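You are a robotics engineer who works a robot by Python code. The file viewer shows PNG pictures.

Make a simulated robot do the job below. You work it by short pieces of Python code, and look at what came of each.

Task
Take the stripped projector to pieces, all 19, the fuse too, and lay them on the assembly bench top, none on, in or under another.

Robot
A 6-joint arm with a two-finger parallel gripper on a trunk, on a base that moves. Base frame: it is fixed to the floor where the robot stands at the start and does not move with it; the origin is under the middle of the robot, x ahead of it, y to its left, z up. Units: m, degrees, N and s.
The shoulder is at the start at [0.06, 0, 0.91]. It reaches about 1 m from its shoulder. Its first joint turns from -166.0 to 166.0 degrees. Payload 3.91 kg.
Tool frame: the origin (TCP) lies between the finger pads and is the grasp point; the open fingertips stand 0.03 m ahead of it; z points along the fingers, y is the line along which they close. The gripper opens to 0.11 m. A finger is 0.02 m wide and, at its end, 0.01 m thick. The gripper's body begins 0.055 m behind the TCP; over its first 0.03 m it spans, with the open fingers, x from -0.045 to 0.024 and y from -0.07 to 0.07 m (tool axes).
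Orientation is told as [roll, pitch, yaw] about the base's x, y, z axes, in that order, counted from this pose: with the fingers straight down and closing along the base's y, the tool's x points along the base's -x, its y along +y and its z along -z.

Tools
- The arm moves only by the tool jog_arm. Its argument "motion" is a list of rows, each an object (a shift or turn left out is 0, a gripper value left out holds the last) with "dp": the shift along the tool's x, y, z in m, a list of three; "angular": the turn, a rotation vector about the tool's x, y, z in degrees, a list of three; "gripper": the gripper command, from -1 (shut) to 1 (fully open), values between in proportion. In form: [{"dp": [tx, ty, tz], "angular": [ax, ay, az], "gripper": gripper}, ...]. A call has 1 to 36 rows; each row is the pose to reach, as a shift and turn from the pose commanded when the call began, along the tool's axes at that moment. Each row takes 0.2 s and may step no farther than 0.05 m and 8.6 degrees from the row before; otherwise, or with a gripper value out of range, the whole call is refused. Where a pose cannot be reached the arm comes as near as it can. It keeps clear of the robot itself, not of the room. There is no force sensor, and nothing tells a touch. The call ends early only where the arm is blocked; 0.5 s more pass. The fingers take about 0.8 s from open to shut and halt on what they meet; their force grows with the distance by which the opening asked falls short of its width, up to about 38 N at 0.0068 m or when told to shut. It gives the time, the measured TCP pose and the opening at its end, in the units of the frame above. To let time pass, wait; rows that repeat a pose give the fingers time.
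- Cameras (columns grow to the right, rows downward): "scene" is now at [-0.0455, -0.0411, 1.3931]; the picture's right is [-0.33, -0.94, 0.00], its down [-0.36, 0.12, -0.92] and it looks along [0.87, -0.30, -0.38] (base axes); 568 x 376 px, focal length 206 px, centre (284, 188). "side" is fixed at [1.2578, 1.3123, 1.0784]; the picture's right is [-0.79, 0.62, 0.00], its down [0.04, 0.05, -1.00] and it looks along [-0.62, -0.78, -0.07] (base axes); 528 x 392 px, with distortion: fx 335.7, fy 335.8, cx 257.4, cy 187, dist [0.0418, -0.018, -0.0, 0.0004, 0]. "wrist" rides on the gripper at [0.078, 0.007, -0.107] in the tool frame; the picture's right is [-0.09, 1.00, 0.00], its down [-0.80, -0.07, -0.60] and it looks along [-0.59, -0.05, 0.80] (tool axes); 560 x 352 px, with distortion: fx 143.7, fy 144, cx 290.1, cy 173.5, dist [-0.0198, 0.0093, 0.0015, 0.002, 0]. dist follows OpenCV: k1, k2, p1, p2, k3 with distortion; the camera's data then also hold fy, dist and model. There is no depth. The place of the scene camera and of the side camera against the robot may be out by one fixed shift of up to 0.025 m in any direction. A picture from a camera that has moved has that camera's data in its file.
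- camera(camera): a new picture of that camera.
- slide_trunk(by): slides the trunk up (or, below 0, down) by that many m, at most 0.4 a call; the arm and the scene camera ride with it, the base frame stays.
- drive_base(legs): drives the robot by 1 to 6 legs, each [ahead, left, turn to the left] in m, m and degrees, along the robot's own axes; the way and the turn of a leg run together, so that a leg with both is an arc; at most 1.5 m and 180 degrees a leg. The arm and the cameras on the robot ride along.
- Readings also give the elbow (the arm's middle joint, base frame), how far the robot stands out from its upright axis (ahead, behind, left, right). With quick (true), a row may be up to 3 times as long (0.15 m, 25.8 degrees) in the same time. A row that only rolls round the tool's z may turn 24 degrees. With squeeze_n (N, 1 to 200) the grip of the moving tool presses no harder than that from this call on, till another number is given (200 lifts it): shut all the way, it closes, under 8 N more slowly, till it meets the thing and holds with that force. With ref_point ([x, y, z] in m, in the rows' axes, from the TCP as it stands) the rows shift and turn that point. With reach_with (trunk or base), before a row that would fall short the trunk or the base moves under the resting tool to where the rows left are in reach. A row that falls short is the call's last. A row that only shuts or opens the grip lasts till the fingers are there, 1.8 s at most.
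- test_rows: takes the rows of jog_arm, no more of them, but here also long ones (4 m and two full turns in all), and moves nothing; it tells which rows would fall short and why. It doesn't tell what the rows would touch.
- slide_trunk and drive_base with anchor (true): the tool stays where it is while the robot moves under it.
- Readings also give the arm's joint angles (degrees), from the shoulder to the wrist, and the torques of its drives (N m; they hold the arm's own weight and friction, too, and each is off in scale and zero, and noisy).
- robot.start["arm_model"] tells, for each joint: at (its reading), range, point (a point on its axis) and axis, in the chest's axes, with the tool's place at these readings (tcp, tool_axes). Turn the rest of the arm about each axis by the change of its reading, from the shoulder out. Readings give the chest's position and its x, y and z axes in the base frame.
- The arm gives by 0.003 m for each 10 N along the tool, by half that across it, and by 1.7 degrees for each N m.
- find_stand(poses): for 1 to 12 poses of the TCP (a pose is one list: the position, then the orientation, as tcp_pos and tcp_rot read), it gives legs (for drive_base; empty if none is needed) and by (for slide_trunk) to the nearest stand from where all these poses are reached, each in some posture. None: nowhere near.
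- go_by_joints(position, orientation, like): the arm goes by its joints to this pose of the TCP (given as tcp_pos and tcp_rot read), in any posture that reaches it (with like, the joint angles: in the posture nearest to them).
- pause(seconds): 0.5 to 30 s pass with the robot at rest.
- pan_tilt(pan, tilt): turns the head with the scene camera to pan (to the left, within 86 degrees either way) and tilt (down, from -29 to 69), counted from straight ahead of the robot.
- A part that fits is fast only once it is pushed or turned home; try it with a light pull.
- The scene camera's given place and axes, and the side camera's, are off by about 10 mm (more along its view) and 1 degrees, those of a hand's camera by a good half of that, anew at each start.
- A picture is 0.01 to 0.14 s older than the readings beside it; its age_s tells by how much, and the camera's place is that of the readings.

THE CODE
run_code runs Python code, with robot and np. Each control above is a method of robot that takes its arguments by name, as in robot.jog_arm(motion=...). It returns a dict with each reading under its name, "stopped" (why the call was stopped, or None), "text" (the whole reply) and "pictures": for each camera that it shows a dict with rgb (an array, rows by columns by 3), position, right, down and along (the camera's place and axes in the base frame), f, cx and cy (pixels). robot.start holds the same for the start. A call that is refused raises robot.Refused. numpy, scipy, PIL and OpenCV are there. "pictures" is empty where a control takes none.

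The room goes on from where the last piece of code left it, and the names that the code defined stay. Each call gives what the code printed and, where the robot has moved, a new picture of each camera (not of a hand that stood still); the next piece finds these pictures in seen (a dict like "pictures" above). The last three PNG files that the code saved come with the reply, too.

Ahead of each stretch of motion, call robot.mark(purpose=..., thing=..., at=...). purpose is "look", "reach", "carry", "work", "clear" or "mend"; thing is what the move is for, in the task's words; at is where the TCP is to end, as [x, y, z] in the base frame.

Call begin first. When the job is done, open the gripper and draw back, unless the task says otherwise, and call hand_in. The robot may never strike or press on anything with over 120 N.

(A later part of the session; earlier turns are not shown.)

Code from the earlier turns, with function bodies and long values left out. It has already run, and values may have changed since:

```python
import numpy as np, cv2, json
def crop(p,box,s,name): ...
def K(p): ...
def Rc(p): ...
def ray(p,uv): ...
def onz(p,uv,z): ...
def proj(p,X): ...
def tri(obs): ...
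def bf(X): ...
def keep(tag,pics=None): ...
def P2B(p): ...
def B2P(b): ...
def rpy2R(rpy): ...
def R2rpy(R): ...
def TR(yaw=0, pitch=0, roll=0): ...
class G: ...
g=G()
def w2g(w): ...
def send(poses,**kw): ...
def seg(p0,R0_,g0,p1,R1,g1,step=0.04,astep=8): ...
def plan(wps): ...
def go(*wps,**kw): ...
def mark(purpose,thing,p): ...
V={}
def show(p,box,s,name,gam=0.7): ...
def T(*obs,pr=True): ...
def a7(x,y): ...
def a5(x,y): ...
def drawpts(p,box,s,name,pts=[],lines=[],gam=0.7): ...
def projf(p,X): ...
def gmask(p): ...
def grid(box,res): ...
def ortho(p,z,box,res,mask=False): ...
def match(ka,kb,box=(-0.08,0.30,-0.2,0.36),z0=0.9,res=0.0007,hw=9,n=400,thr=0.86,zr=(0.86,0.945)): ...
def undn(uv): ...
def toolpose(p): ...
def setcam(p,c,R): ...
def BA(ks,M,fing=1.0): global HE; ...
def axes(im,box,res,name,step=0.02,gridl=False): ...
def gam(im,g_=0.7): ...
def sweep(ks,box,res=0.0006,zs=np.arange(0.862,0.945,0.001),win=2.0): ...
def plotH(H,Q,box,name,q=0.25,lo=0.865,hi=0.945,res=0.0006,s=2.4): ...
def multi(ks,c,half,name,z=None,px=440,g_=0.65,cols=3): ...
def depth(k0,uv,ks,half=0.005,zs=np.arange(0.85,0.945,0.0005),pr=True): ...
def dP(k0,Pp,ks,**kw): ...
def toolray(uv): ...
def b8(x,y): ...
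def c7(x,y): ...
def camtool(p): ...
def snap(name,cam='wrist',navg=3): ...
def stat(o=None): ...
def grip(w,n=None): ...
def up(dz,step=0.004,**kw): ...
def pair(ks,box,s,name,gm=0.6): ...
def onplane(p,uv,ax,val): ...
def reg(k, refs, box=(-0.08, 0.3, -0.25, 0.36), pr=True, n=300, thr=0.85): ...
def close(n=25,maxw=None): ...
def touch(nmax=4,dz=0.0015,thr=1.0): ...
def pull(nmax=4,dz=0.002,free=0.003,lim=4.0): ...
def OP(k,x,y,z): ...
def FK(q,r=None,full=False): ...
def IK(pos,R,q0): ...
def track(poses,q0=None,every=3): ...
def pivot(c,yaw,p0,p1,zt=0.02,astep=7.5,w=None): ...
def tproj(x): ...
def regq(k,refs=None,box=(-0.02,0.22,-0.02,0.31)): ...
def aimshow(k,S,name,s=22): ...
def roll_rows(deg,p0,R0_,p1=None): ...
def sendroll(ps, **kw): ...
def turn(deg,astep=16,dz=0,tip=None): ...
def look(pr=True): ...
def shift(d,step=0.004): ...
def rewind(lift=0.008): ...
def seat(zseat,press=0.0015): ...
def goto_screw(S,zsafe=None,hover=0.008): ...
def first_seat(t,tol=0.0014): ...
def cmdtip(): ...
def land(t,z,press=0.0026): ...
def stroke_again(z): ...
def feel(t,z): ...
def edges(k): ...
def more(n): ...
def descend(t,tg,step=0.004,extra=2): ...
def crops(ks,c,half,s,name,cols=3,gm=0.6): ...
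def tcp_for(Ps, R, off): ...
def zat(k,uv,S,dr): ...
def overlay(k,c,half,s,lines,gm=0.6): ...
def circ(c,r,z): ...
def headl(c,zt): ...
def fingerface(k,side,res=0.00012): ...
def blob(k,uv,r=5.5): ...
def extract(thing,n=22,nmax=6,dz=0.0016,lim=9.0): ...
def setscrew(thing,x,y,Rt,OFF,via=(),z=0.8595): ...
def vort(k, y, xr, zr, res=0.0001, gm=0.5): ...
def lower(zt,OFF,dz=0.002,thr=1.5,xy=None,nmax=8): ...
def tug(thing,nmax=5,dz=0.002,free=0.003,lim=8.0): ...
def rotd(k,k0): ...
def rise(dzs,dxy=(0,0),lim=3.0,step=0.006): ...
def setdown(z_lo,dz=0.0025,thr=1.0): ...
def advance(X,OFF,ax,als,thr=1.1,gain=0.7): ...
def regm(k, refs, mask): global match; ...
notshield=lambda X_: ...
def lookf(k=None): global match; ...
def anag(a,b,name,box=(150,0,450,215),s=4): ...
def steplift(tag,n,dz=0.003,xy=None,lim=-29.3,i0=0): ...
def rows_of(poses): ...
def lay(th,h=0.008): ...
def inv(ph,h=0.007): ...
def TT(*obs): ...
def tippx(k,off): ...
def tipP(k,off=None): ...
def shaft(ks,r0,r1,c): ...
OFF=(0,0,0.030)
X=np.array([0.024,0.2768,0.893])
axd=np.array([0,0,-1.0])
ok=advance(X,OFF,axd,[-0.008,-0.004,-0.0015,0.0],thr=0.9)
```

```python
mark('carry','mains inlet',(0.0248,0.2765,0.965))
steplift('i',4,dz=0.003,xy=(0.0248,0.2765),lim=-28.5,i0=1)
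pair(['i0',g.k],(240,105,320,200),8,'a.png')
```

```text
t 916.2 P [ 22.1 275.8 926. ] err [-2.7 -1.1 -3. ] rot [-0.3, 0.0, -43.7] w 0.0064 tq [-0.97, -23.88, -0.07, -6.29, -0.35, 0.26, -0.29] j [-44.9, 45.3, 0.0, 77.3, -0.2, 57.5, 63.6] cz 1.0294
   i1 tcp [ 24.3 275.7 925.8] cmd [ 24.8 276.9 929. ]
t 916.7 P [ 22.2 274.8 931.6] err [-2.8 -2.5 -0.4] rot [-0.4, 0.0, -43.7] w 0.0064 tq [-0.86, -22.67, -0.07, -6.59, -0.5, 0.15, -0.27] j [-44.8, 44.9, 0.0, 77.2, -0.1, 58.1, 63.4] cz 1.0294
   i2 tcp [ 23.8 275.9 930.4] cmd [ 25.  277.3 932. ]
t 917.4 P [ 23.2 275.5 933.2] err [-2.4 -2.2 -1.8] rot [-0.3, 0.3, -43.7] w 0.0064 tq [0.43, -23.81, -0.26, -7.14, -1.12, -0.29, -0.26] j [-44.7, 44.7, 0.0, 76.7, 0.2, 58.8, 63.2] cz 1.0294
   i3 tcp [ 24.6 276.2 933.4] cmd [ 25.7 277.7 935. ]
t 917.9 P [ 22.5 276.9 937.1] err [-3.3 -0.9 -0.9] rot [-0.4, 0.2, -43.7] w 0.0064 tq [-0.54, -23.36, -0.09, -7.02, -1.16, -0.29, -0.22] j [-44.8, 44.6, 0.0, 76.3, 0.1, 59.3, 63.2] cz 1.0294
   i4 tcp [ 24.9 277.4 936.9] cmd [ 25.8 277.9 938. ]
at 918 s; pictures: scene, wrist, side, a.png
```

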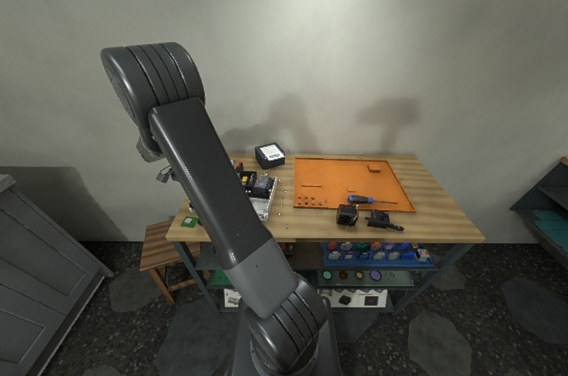

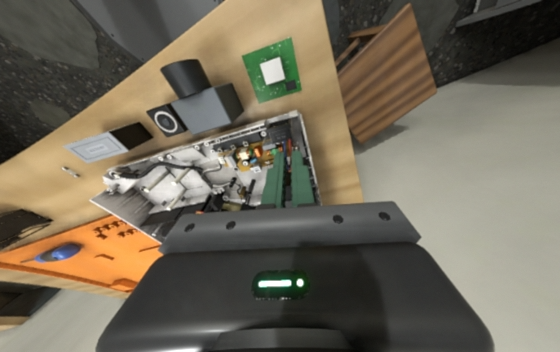

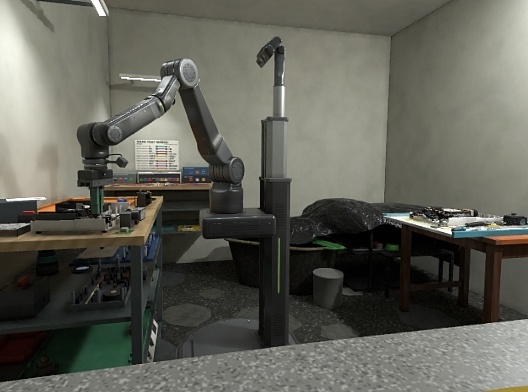

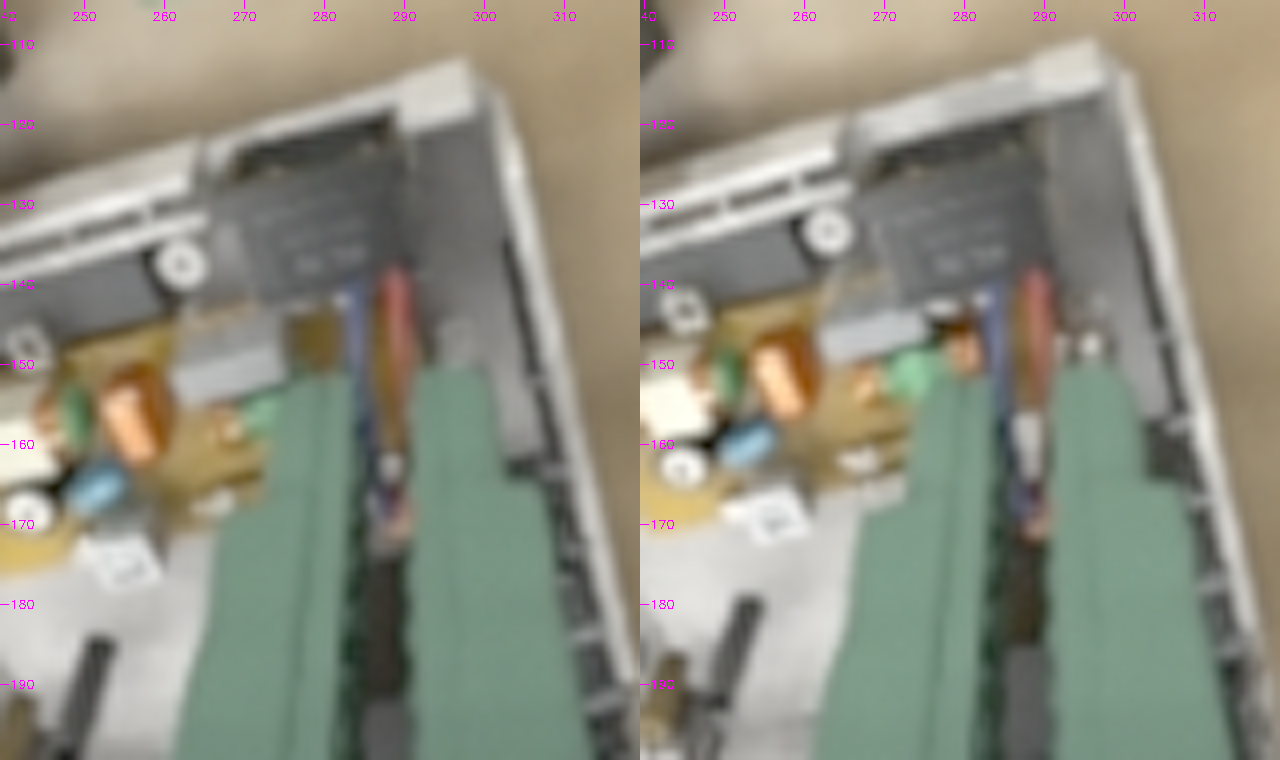

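```python
tg=np.array([0.026,-0.140,0.910]);mark('carry','mains inlet',tg)
ok=rise([0.006,0.008,0.010],lim=3.0)
snap('i5')
if ok:
    b0=B2P(g.pos)
    go({'p':b0+[0,0,0.02],'step':0.02},{'p':(0.026,0.24,1.005)},{'p':(0.026,-0.10,1.0),'R':TR(0)},{'p':tg+[0,0,0.06]},{'p':tg+[0,0,0.025],'step':0.02},{'p':tg+[0,0,0.012],'step':0.008})
    snap('i6');snap('i6s','scene')
    pair(['i5','i6'],(240,105,320,200),8,'a.png')
    show(V['i6s'],(250,170,370,250),8,'b.png')
```

```text
t 918.5 P [ 24.4 275.8 942.3] err [-1.4 -2.1 -1.7] rot [-0.3, 0.2, -43.7] w 0.0064 tq [-0.51, -22.76, -0.17, -7.34, -1.02, -0.11, -0.22] j [-44.7, 44.2, 0.0, 76.1, 0.1, 60.0, 63.3] cz 1.0294
t 919.2 P [ 24.2 276.7 951.2] err [-1.6 -1.1 -0.8] rot [-0.2, 0.1, -43.7] w 0.0064 tq [-0.27, -22.95, 0.12, -6.64, -0.64, 0.04, -0.31] j [-44.9, 43.5, 0.0, 75.6, 0.0, 61.0, 63.4] cz 1.0294
t 920.0 P [ 23.6 276.7 961. ] err [-2.2 -1.2 -1. ] rot [-0.2, 0.1, -43.7] w 0.0064 tq [-0.35, -22.86, -0.38, -7.1, -0.7, 0.04, -0.25] j [-44.7, 42.7, 0.0, 75.3, 0.0, 62.1, 63.3] cz 1.0294
t 924.4 P [  23.2 -141.6  922.8] err [-2.8 -1.6  0.8] rot [0.1, 0.1, -33.5] w 0.0063 tq [-0.78, -15.71, -0.32, -4.34, -0.6, -0.02, -0.23] j [1.0, 29.7, 0.0, 108.0, 0.1, 42.5, 7.3] cz 1.0302
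at 924 s; pictures: scene, wrist, side, a.png, b.png
```

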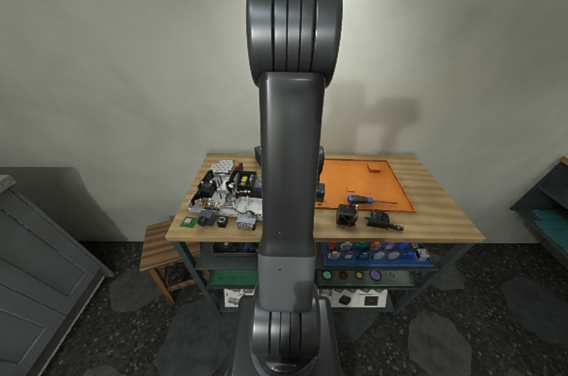

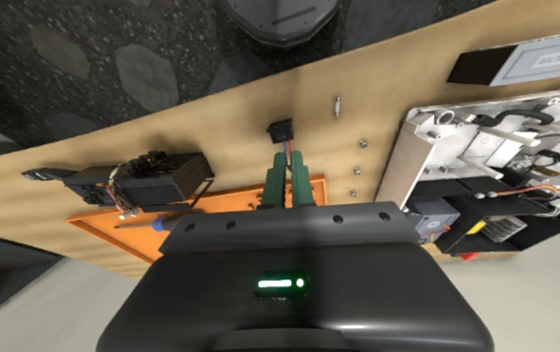

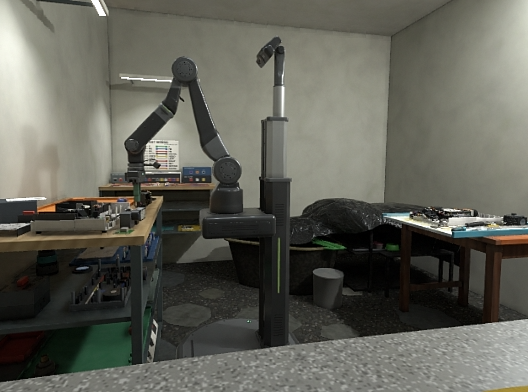

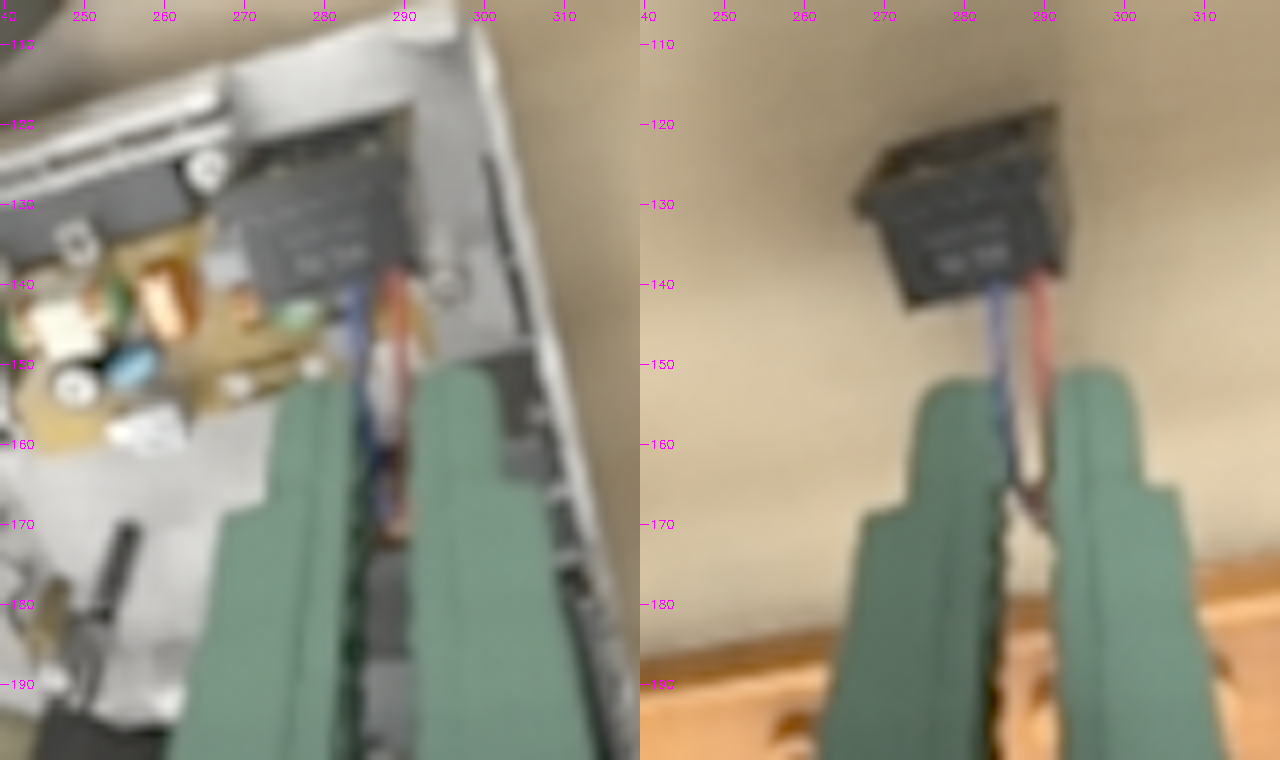

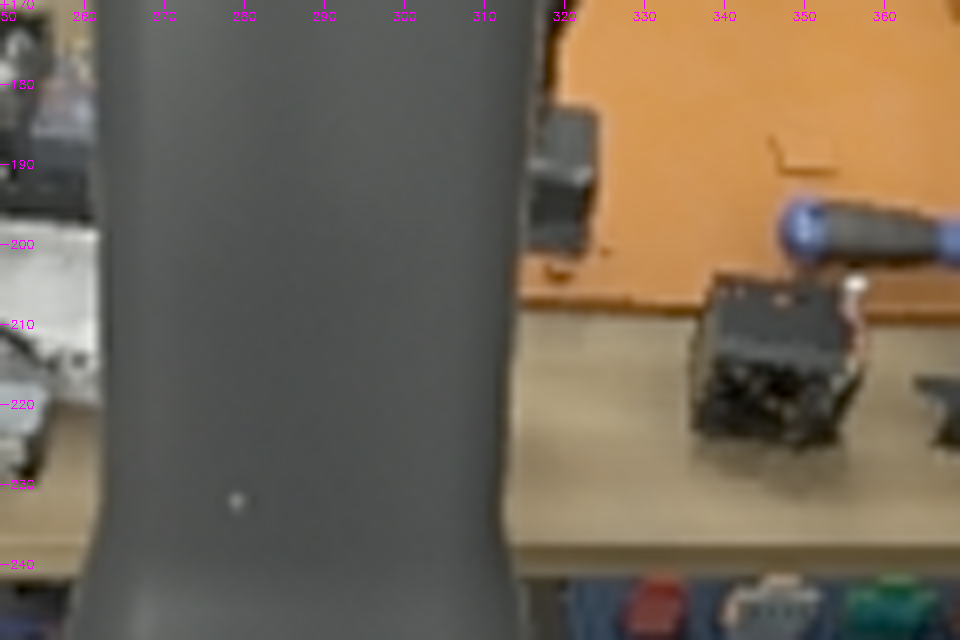

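```python
up(-0.006,step=0.004)
ok=setdown(0.9075,dz=0.0025,thr=0.7);print(ok)
snap('i7')
pair(['i6','i7'],(240,105,320,200),8,'a.png')
```

```text
t 925.1 P [  23.  -141.   915.3] err [-3.  -1.  -0.7] rot [0.1, 0.1, -33.5] w 0.0063 tq [-0.89, -16.12, 0.13, -4.35, -0.57, -0.03, -0.23] j [0.9, 30.7, 0.0, 108.3, 0.1, 41.2, 7.4] cz 1.0302
t 925.6 P [  24.8 -140.9  914.5] err [-1.2 -0.9  1. ] rot [0.0, 0.2, -33.5] w 0.0063 tq [-0.54, -15.16, -0.04, -4.3, -0.56, -0.07, -0.24] j [0.9, 31.1, 0.0, 108.2, 0.1, 41.0, 7.4] cz 1.0303
t 926.3 P [  24.9 -139.5  911.4] err [-1.1  0.5  0.4] rot [0.1, 0.1, -33.5] w 0.0064 tq [0.22, -13.56, -0.06, -2.95, -0.41, 0.08, -0.31] j [1.0, 31.3, 0.0, 108.2, 0.2, 40.7, 7.3] cz 1.0303
True
at 926 s; pictures: scene, wrist, side, a.png
```

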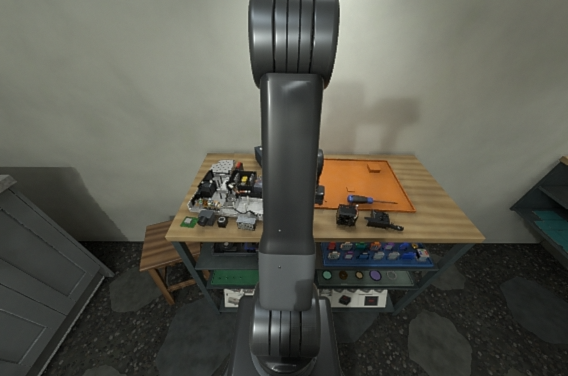

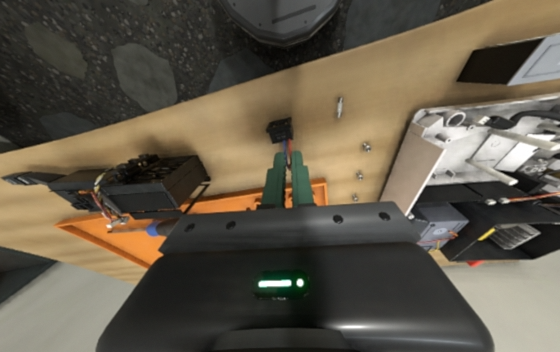

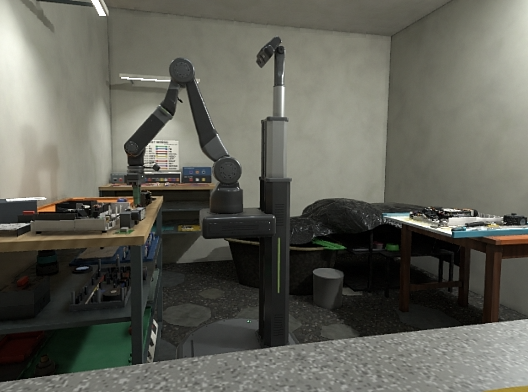

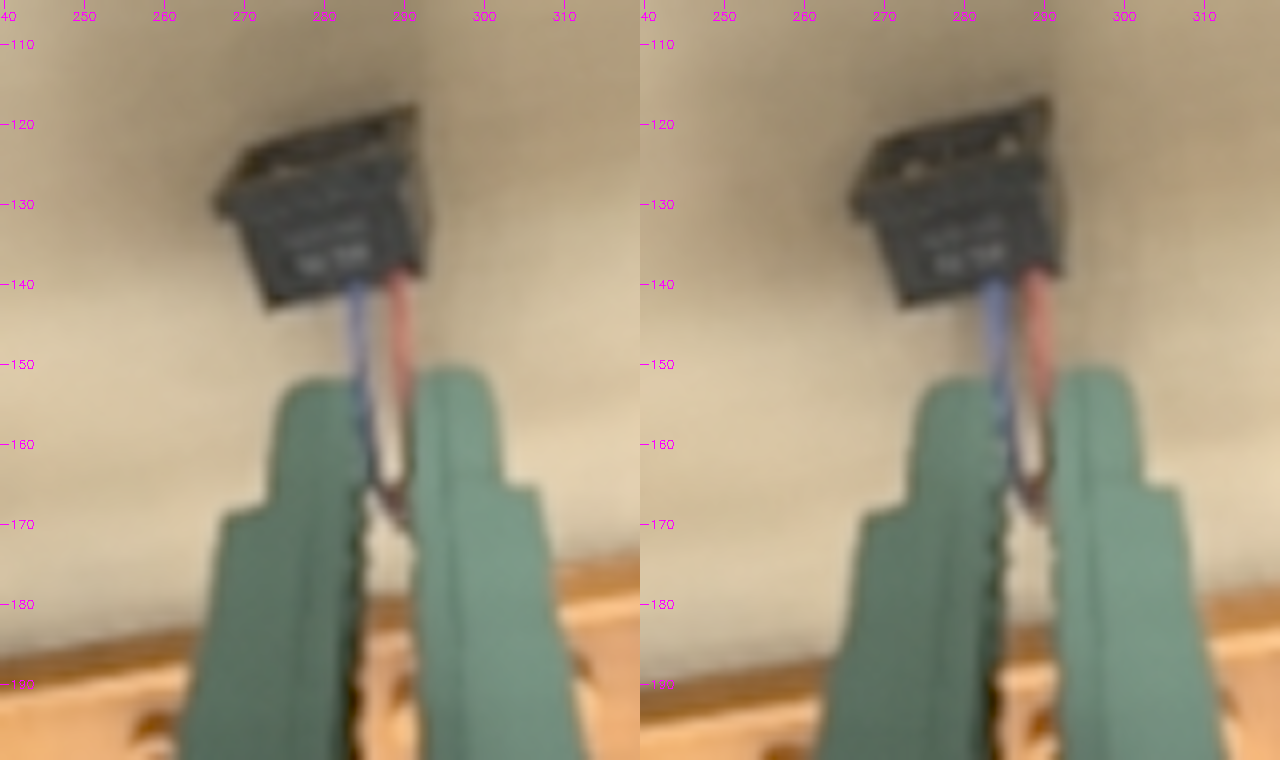

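```python
mark('clear','mains inlet',B2P(g.pos)+[0,0,0.06])
grip(0.0145,200)
b0=B2P(g.pos)
go({'p':b0+[0,0,0.015],'step':0.015},{'p':b0+[0,0,0.055]})
snap('i8')
Rt=TR(-90);OFF=(0.0019,0,0.030)
tg=tcp_for((0.0305,0.2865,0.912),Rt,OFF);print(tg)
mark('reach','mains board screw',tcp_for((0.0297,0.2855,0.879),Rt,OFF))
go({'p':(0.028,-0.08,0.99),'w':0.014},{'p':(0.03,0.23,0.99),'R':Rt},{'p':tg+[0,0,0.025]},{'p':tg,'step':0.015})
lookf('s1')
pair(['i8','s1'],(240,105,320,200),8,'a.png')
multi(['s1','z1','z2'],(0.026,0.278,0.884),0.03,'b.png',px=480)
```

```text
t 927.0 P [  23.  -140.3  910.4] err [-3.  -0.3 -0.6] rot [0.1, 0.2, -33.5] w 0.0148 tq [-0.9, -16.2, 0.03, -4.27, -0.5, -0.07, -0.25] j [1.0, 31.5, 0.0, 108.5, 0.2, 40.3, 7.3] cz 1.0302
t 928.0 P [  23.6 -143.4  964.2] err [-2.4 -3.4 -1.8] rot [0.1, 0.1, -33.5] w 0.0148 tq [-0.58, -13.75, 0.02, -5.66, -0.63, 0.0, -0.21] j [1.4, 24.8, 0.0, 105.6, 0.2, 49.8, 6.9] cz 1.0302
[0.0305 0.2846 0.942 ]
t 932.8 P [ 29.2 282.9 941.9] err [-1.3 -1.7 -0.1] rot [0.2, 0.0, -123.8] w 0.0142 tq [-0.53, -23.02, -0.2, -6.72, -0.65, -0.02, -0.26] j [-44.8, 44.9, 0.0, 74.8, 0.0, 60.1, 143.4] cz 1.0301
   s1 tcp [ 31.  283.1 941.4] cmd [ 30.5 284.6 942. ]
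at 933 s; pictures: scene, wrist, side, a.png, b.png
```

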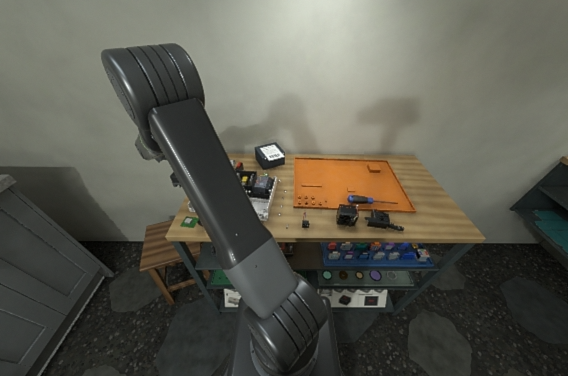

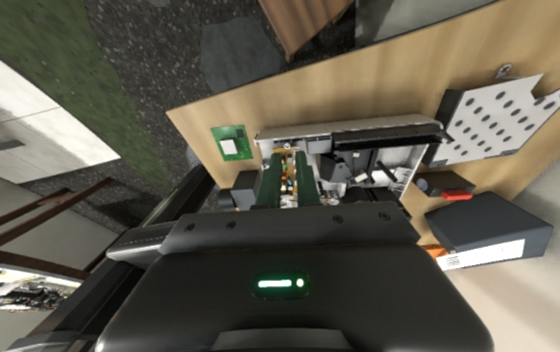

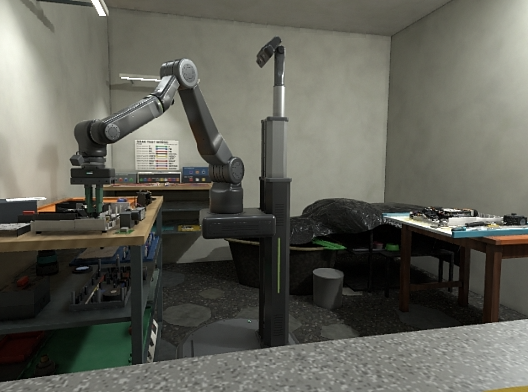

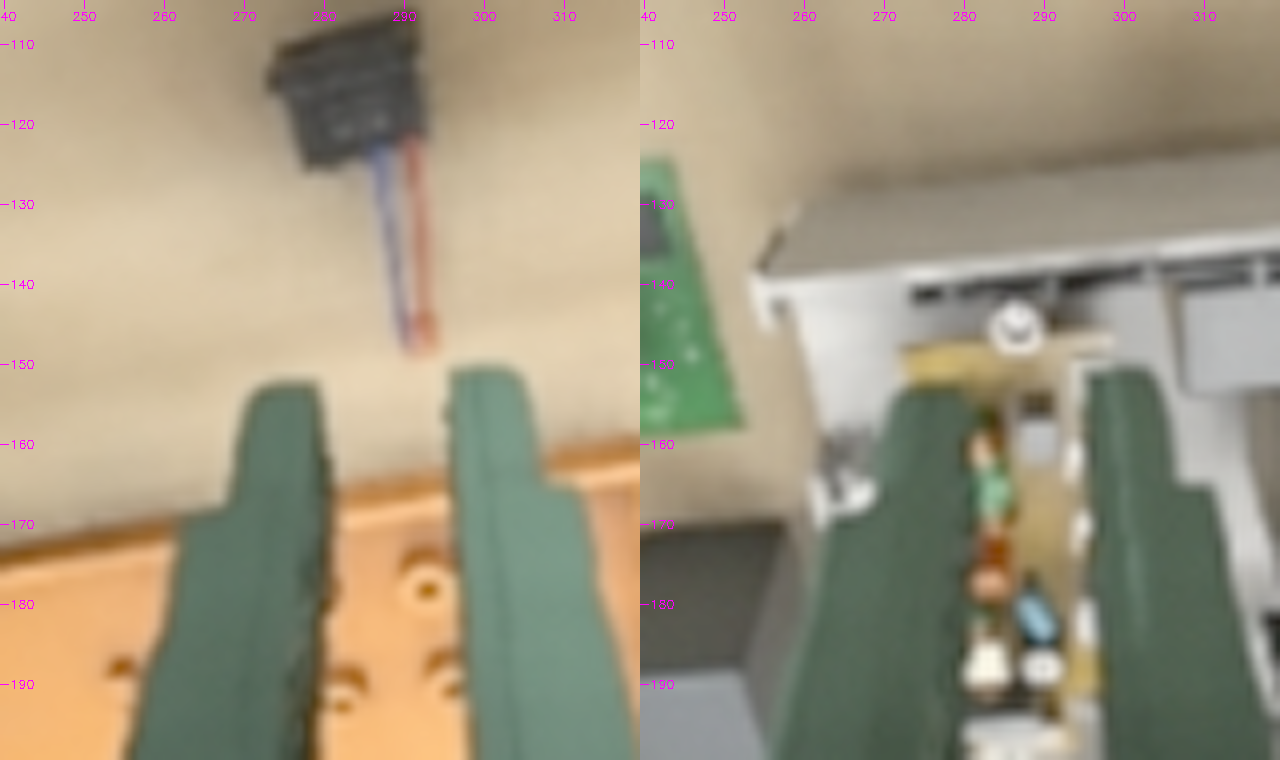

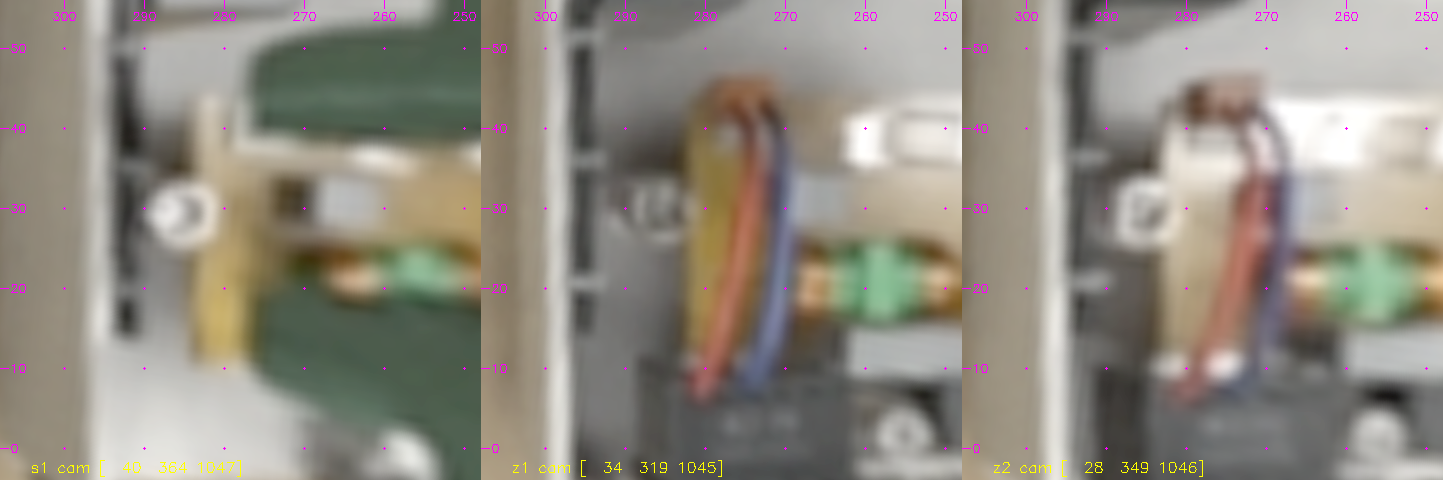

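```python
X=np.array([0.0295,0.2853,0.8785])
ok=advance(X,OFF,axd,[-0.021,-0.015,-0.010,-0.006,-0.0025,0.0],thr=0.9)
print(ok)
show(V[g.k],(250,120,330,190),10,'a.png')
```

```text
t 933.7 P [ 27.9 283.  929.1] err [-1.5 -1.8 -1. ] rot [0.1, 0.0, -123.8] w 0.0142 tq [-0.19, -23.74, 0.0, -6.38, -0.65, -0.11, -0.28] j [-44.8, 46.0, 0.0, 75.2, 0.0, 58.6, 143.4] cz 1.0301
   t322 tcp [ 30.7 283.8 928.9] cmd [ 29.5 284.8 930.1]
   lat [1.2 0.4 0. ] along -20.4
t 934.6 P [ 27.7 283.5 922.9] err [-1.  -1.1 -1.8] rot [0.2, 0.0, -123.8] w 0.0142 tq [-0.25, -23.54, -0.13, -6.81, -0.7, -0.1, -0.29] j [-44.9, 46.4, 0.0, 75.6, 0.0, 57.9, 143.5] cz 1.0301
   t323 tcp [ 29.7 284.2 923.7] cmd [ 28.6 284.6 924.7]
   lat [0.2 0.9 0. ] along -15.3
t 935.4 P [ 27.7 283.2 919.1] err [-0.8 -0.8 -0.4] rot [0.2, 0.0, -123.8] w 0.0142 tq [-0.66, -23.39, 0.07, -6.32, -0.68, -0.14, -0.27] j [-44.9, 46.8, 0.0, 75.7, 0.0, 57.3, 143.5] cz 1.0301
   t324 tcp [ 29.9 284.1 919.1] cmd [ 28.5 284.  919.5]
   lat [0.4 0.8 0. ] along -10.6
t 936.1 P [ 26.5 283.5 913.9] err [-1.7  0.1 -1. ] rot [0.1, 0.0, -123.8] w 0.0142 tq [-0.39, -23.18, -0.23, -6.57, -0.66, -0.05, -0.31] j [-44.9, 47.2, 0.0, 76.0, 0.0, 56.7, 143.6] cz 1.0301
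   t325 tcp [ 29.4 283.9 913.3] cmd [ 28.2 283.4 914.9]
   lat [-0.1  0.5  0. ] along -4.8
t 936.6 P [ 27.2 281.7 911.6] err [-1.  -1.4 -1. ] rot [0.1, 0.0, -123.8] w 0.0142 tq [-0.53, -23.6, -0.05, -5.83, -0.66, -0.13, -0.29] j [-44.8, 47.3, 0.0, 76.3, 0.0, 56.4, 143.5] cz 1.0301
   t326 tcp [ 29.3 282.  911.8] cmd [ 28.3 283.1 912.6]
   lat [-0.2 -1.4  0. ] along -3.3
t 937.0 P [ 26.4 283.4 909.6] err [-2.1 -0.6  0.3] rot [0.2, 0.0, -123.8] w 0.0142 tq [-2.05, -20.97, -0.12, -6.4, -0.15, -0.67, -0.25] j [-44.9, 47.5, 0.0, 76.2, -0.1, 56.2, 143.6] cz 1.0302
   t327 tcp [ 28.8 283.5 909.9] cmd [ 28.4 284.1 909.3]
   lat [-0.7  0.1  0. ] along -1.4
True
at 937 s; pictures: scene, wrist, side, a.png
```

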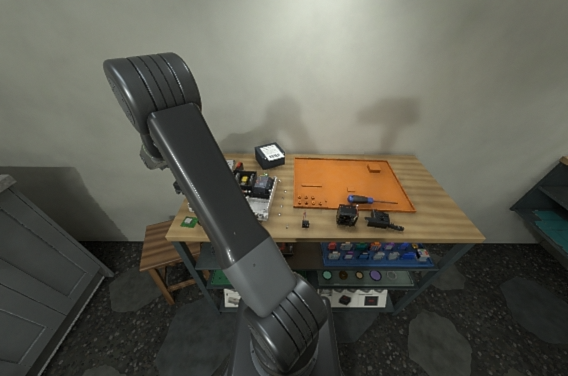

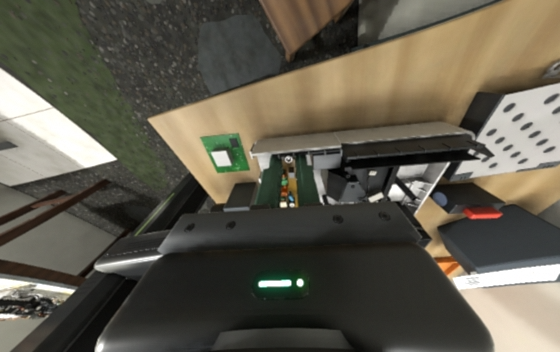

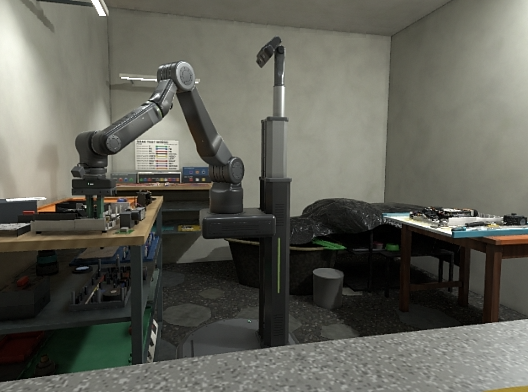

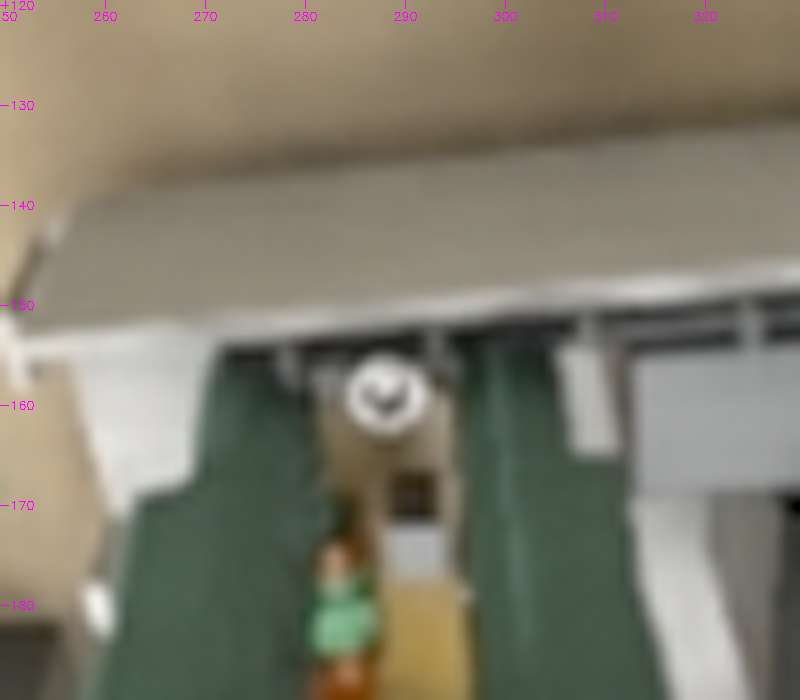

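```python
ok=extract('mains board screw');print(ok)
lookf('s2')
show(V[g.k],(250,120,330,190),10,'a.png')
```

```text
t 937.9 P [ 26.5 283.9 909.6] err [-1.9 -0.2  0.3] rot [0.3, -0.1, -123.9] w 0.008 tq [-1.59, -20.92, 0.06, -4.95, -0.36, -0.15, -0.24] j [-45.1, 47.6, 0.0, 76.2, -0.4, 56.1, 144.0] cz 1.0301
t 938.4 P [ 26.4 283.9 909.6] err [-2.  -0.2 -2.1] rot [0.3, -0.1, -123.9] w 0.0078 tq [-2.06, -24.78, -0.01, -5.48, -0.28, 0.37, -0.2] j [-45.1, 47.4, 0.0, 76.4, -0.4, 56.0, 144.1] cz 1.03
t 938.9 P [ 26.4 283.9 912.3] err [-2.  -0.2 -1. ] rot [0.3, -0.1, -123.9] w 0.0078 tq [-0.08, -23.33, -0.19, -6.36, -0.57, 0.06, -0.31] j [-45.0, 47.3, 0.0, 76.3, -0.3, 56.3, 144.0] cz 1.0301
True
   s2 tcp [ 29.  283.4 911.8] cmd [ 28.4 284.1 913.3]
at 939 s; pictures: scene, wrist, side, a.png
```

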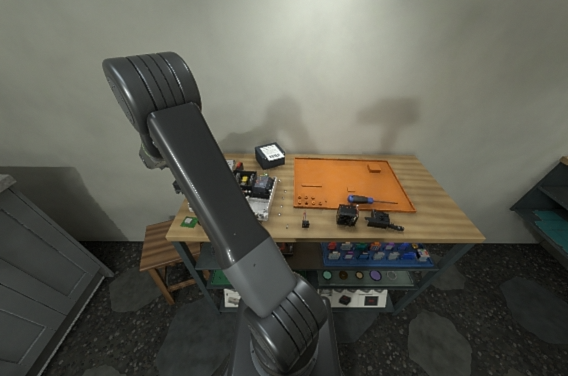

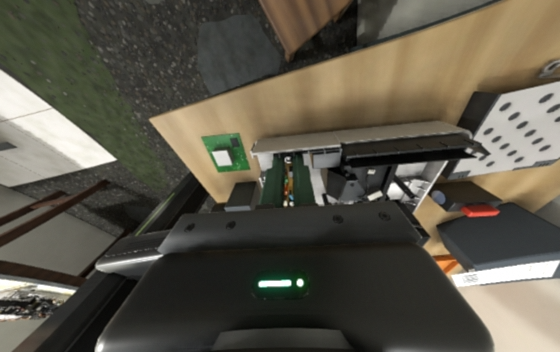

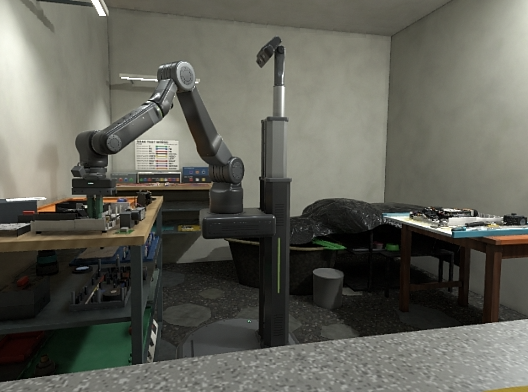

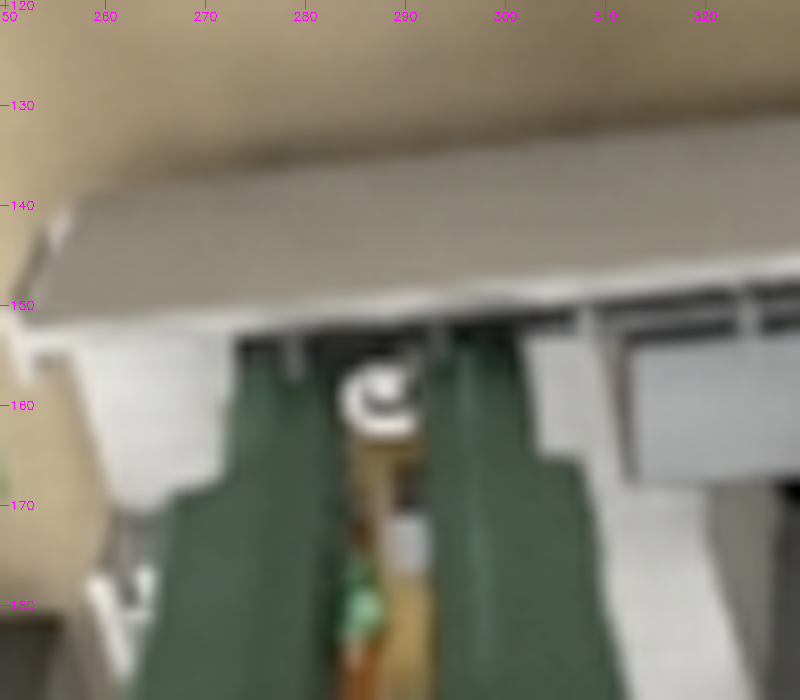

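```python
mark('carry','mains board screw',tcp_for((0.040,-0.089,0.8582),Rt,OFF))
ok=rise([0.004,0.006],lim=3.0)
snap('s3')
if ok:
    b0=B2P(g.pos)
    setscrew('mains board screw',0.038,-0.090,Rt,OFF,via=({'p':b0+[0,0,0.035],'step':0.02},{'p':(0.03,0.24,0.985)}, {'p':(0.038,-0.05,0.985)}),z=0.8582)
    pair(['s3','ss','st'],(255,110,325,180),7,'a.png')
```

```text
t 939.4 P [ 27.5 283.5 915.8] err [-0.9 -0.6 -1.5] rot [0.2, -0.1, -123.9] w 0.0078 tq [-0.5, -23.18, -0.13, -6.45, -0.69, 0.03, -0.28] j [-45.0, 46.9, 0.0, 76.1, -0.3, 56.8, 143.9] cz 1.0301
t 940.0 P [ 26.8 283.  922.7] err [-1.6 -1.  -0.6] rot [0.3, -0.1, -123.9] w 0.0078 tq [-0.38, -23.44, -0.07, -6.6, -0.67, 0.04, -0.23] j [-45.0, 46.3, 0.0, 75.9, -0.3, 57.6, 143.9] cz 1.0301
t 945.2 P [ 38.5 -92.1 888.6] err [-1.5 -1.2  0.4] rot [-0.1, -0.2, -123.8] w 0.0078 tq [-0.8, -16.49, -0.02, -3.66, -0.53, -0.16, -0.24] j [-5.8, 35.5, 0.0, 106.7, -0.1, 37.8, 104.6] cz 1.0293
t 945.5 P [ 37.8 -92.4 886.5] err [-2.2 -1.5 -0.5] rot [-0.1, -0.2, -123.8] w 0.0078 tq [-0.28, -16.55, -0.02, -3.23, -0.19, 0.13, -0.27] j [-5.6, 35.6, 0.0, 106.8, -0.1, 37.6, 104.4] cz 1.0294
t 945.9 P [ 37.6 -92.1 886.4] err [-2.4 -1.2  0.6] rot [0.0, -0.2, -123.8] w 0.0078 tq [-1.52, -13.58, 0.06, -2.37, 0.02, -0.15, -0.21] j [-5.8, 35.7, 0.0, 106.8, -0.2, 37.5, 104.6] cz 1.0295
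t 946.7 P [ 36.6 -92.6 885.1] err [-3.4 -1.7 -0.7] rot [-0.1, -0.2, -123.8] w 0.0159 tq [-0.82, -17.26, 0.18, -3.89, -0.35, 0.0, -0.31] j [-5.8, 36.0, 0.0, 106.9, -0.2, 37.1, 104.7] cz 1.0292
t 947.9 P [ 39.  -90.2 953.5] err [-1.   0.7 -2.3] rot [0.0, -0.2, -123.8] w 0.0159 tq [-0.61, -14.5, -0.21, -5.58, -0.57, -0.04, -0.3] j [-6.1, 27.5, 0.0, 103.9, -0.2, 48.7, 104.9] cz 1.0293
at 948 s; pictures: scene, wrist, side, a.png
```

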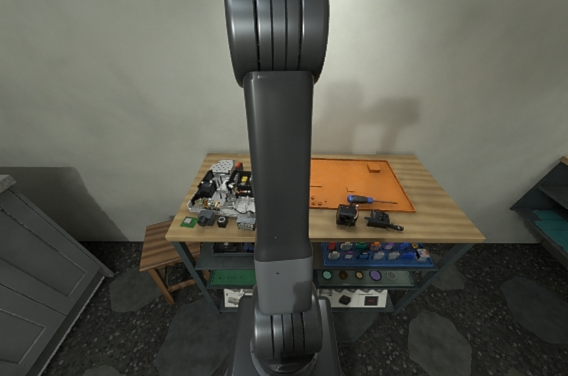

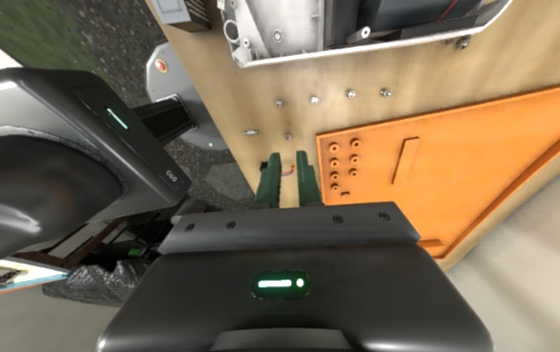

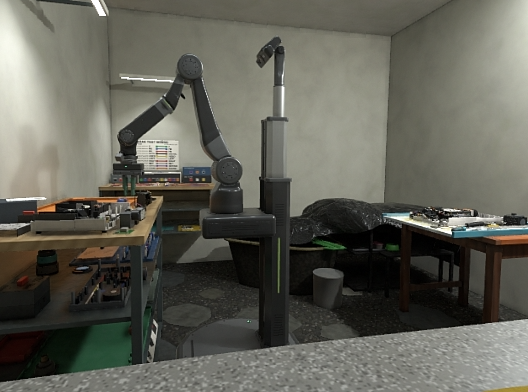

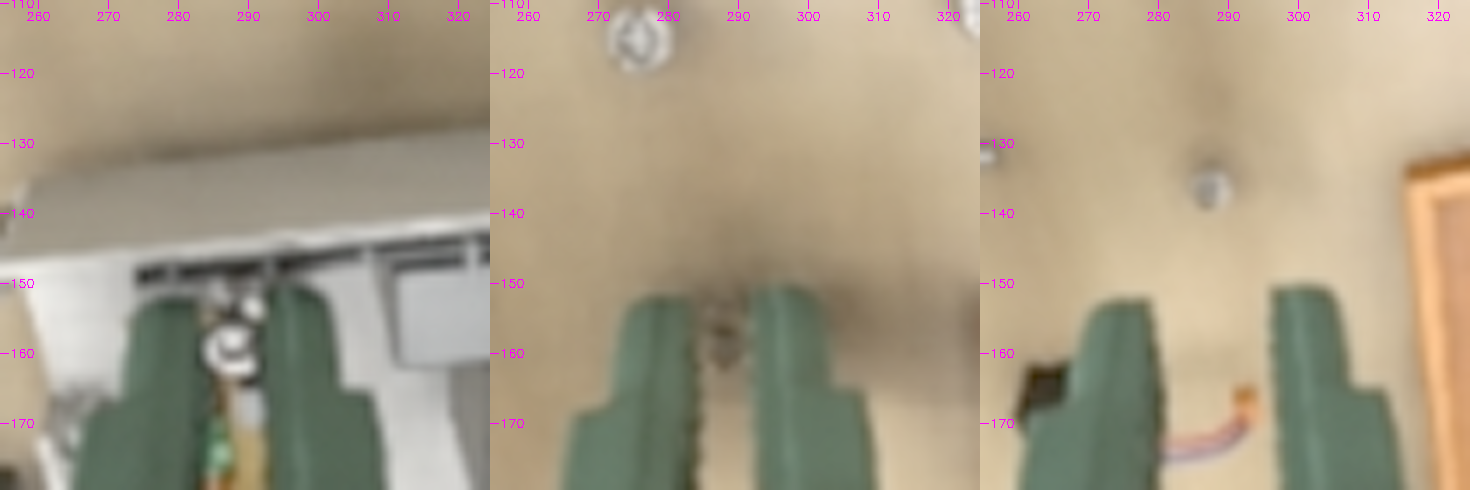

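```python
OFF=(0,0,0.030);X=np.array([0.0271,0.229,0.881])
tg=tcp_for(X,Rt,OFF);mark('reach','mains board',tg)
go({'p':(0.036,-0.05,0.985),'w':0.03},{'p':(0.028,0.20,0.985),'w':0.039},{'p':tg+[0,0.001,0.05]},{'p':tg+[0,0.001,0.030],'step':0.015})
lookf('m1')
multi(['m1','z1','z2'],(0.028,0.232,0.880),0.06,'b.png',px=480)
show(V['m1'],(230,110,350,200),9,'a.png')
```

```text
t 951.3 P [ 24.6 231.3 936.7] err [-2.5  1.3 -4.3] rot [0.3, -0.1, -123.5] w 0.0389 tq [-0.58, -21.71, -0.03, -6.03, -0.63, -0.1, -0.29] j [-41.7, 41.2, 0.0, 82.9, -0.2, 55.8, 140.2] cz 1.0304
   m1 tcp [ 26.8 230.2 936.8] cmd [ 27.1 230.  941. ]
at 951 s; pictures: scene, wrist, side, b.png, a.png
```

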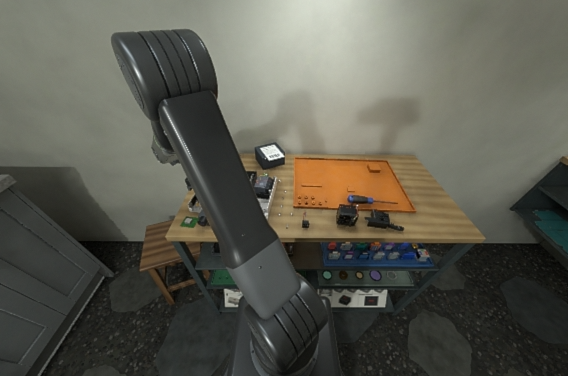

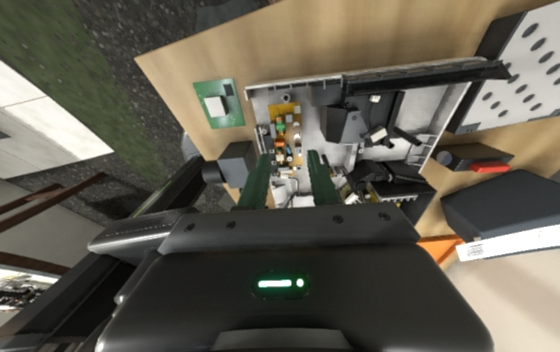

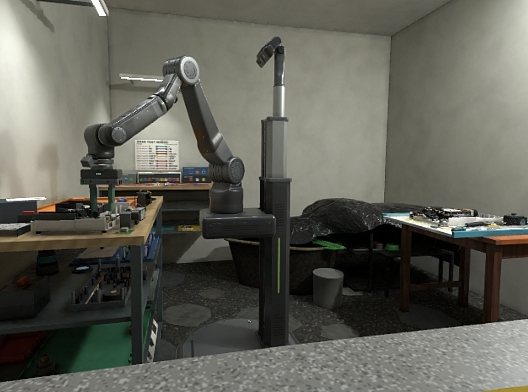

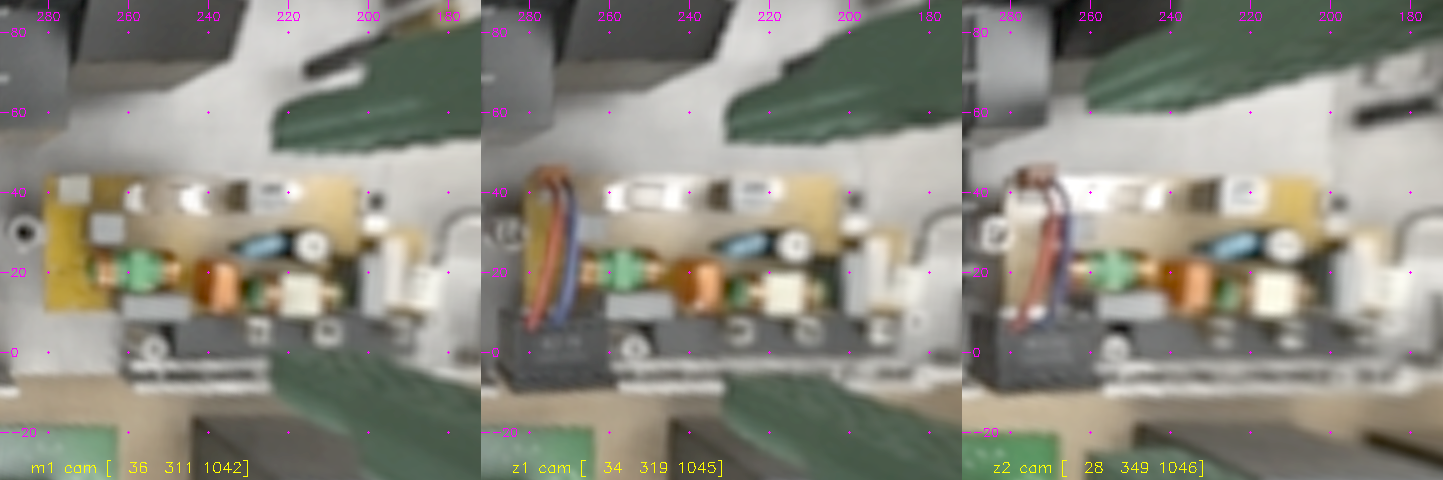

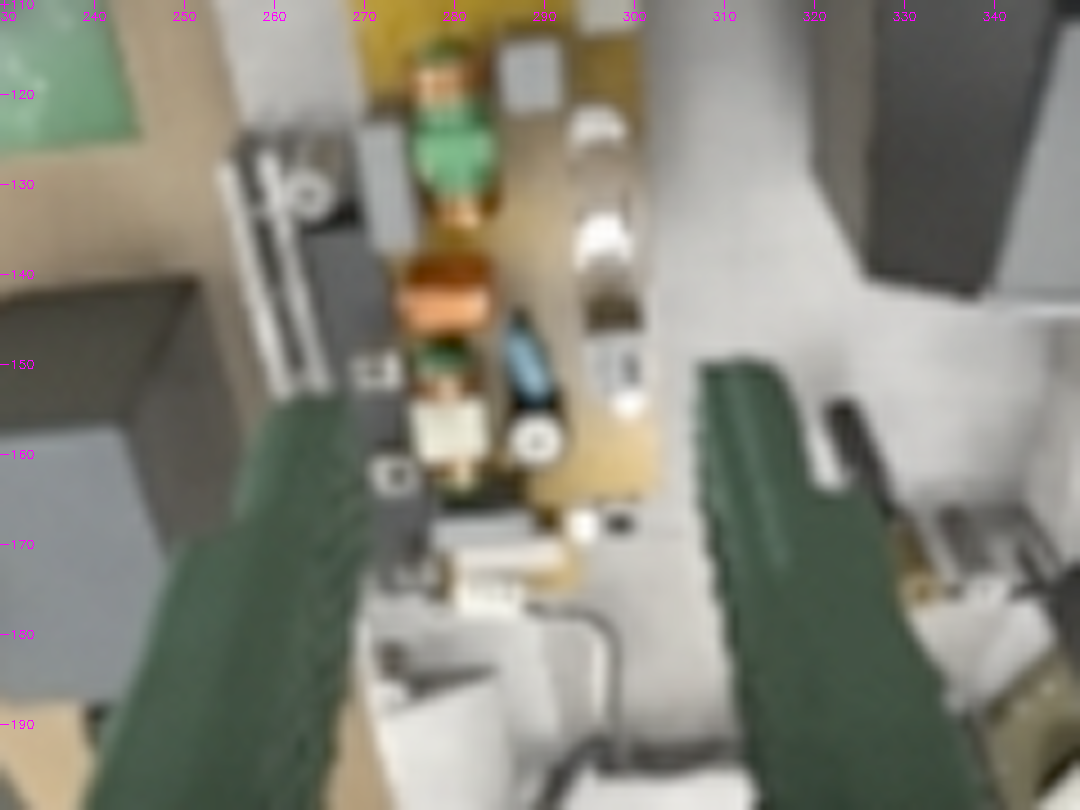

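```python
ok=advance(X,OFF,axd,[-0.018,-0.011,-0.005,0.0],thr=0.9)
print(ok)
show(V[g.k],(230,110,350,200),9,'a.png')
```

```text
t 952.0 P [ 25.9 227.4 930.5] err [-1.4 -1.7 -2.7] rot [0.2, -0.2, -123.5] w 0.0389 tq [-0.6, -21.49, -0.12, -5.88, -0.7, -0.1, -0.28] j [-41.4, 41.8, 0.0, 83.3, -0.2, 54.9, 140.0] cz 1.0304
   t330 tcp [ 28.1 228.2 929.8] cmd [ 27.2 229.2 933.2]
   lat [ 1.  -0.8  0. ] along -18.8
t 952.7 P [ 25.  229.4 922.7] err [-1.5 -0.4 -2.7] rot [0.3, -0.2, -123.5] w 0.0389 tq [-0.76, -21.71, 0.15, -5.72, -0.67, -0.16, -0.26] j [-41.5, 42.5, 0.0, 83.5, -0.2, 53.9, 140.1] cz 1.0304
   t331 tcp [ 27.6 229.3 922.7] cmd [ 26.6 229.7 925.4]
   lat [0.5 0.3 0. ] along -11.7
t 953.4 P [ 24.6 228.2 917.6] err [-1.6 -1.3 -1. ] rot [0.2, -0.2, -123.5] w 0.0389 tq [-0.69, -22.05, -0.04, -5.58, -0.66, -0.11, -0.22] j [-41.6, 43.0, 0.0, 83.7, -0.2, 53.2, 140.1] cz 1.0304
   t332 tcp [ 27.2 229.  916.7] cmd [ 26.2 229.5 918.6]
   lat [ 0.1 -0.   0. ] along -5.7
t 954.2 P [ 25.8 229.4 911.9] err [-0.3 -0.1 -1. ] rot [0.2, -0.2, -123.5] w 0.0389 tq [-0.09, -22.48, -0.13, -5.69, -0.54, -0.16, -0.31] j [-41.5, 43.5, 0.0, 83.9, -0.2, 52.6, 140.1] cz 1.0304
   t333 tcp [ 27.8 229.1 911.9] cmd [ 26.1 229.5 912.9]
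   lat [0.7 0.  0. ] along -0.9
True
at 954 s; pictures: scene, wrist, side, a.png
```

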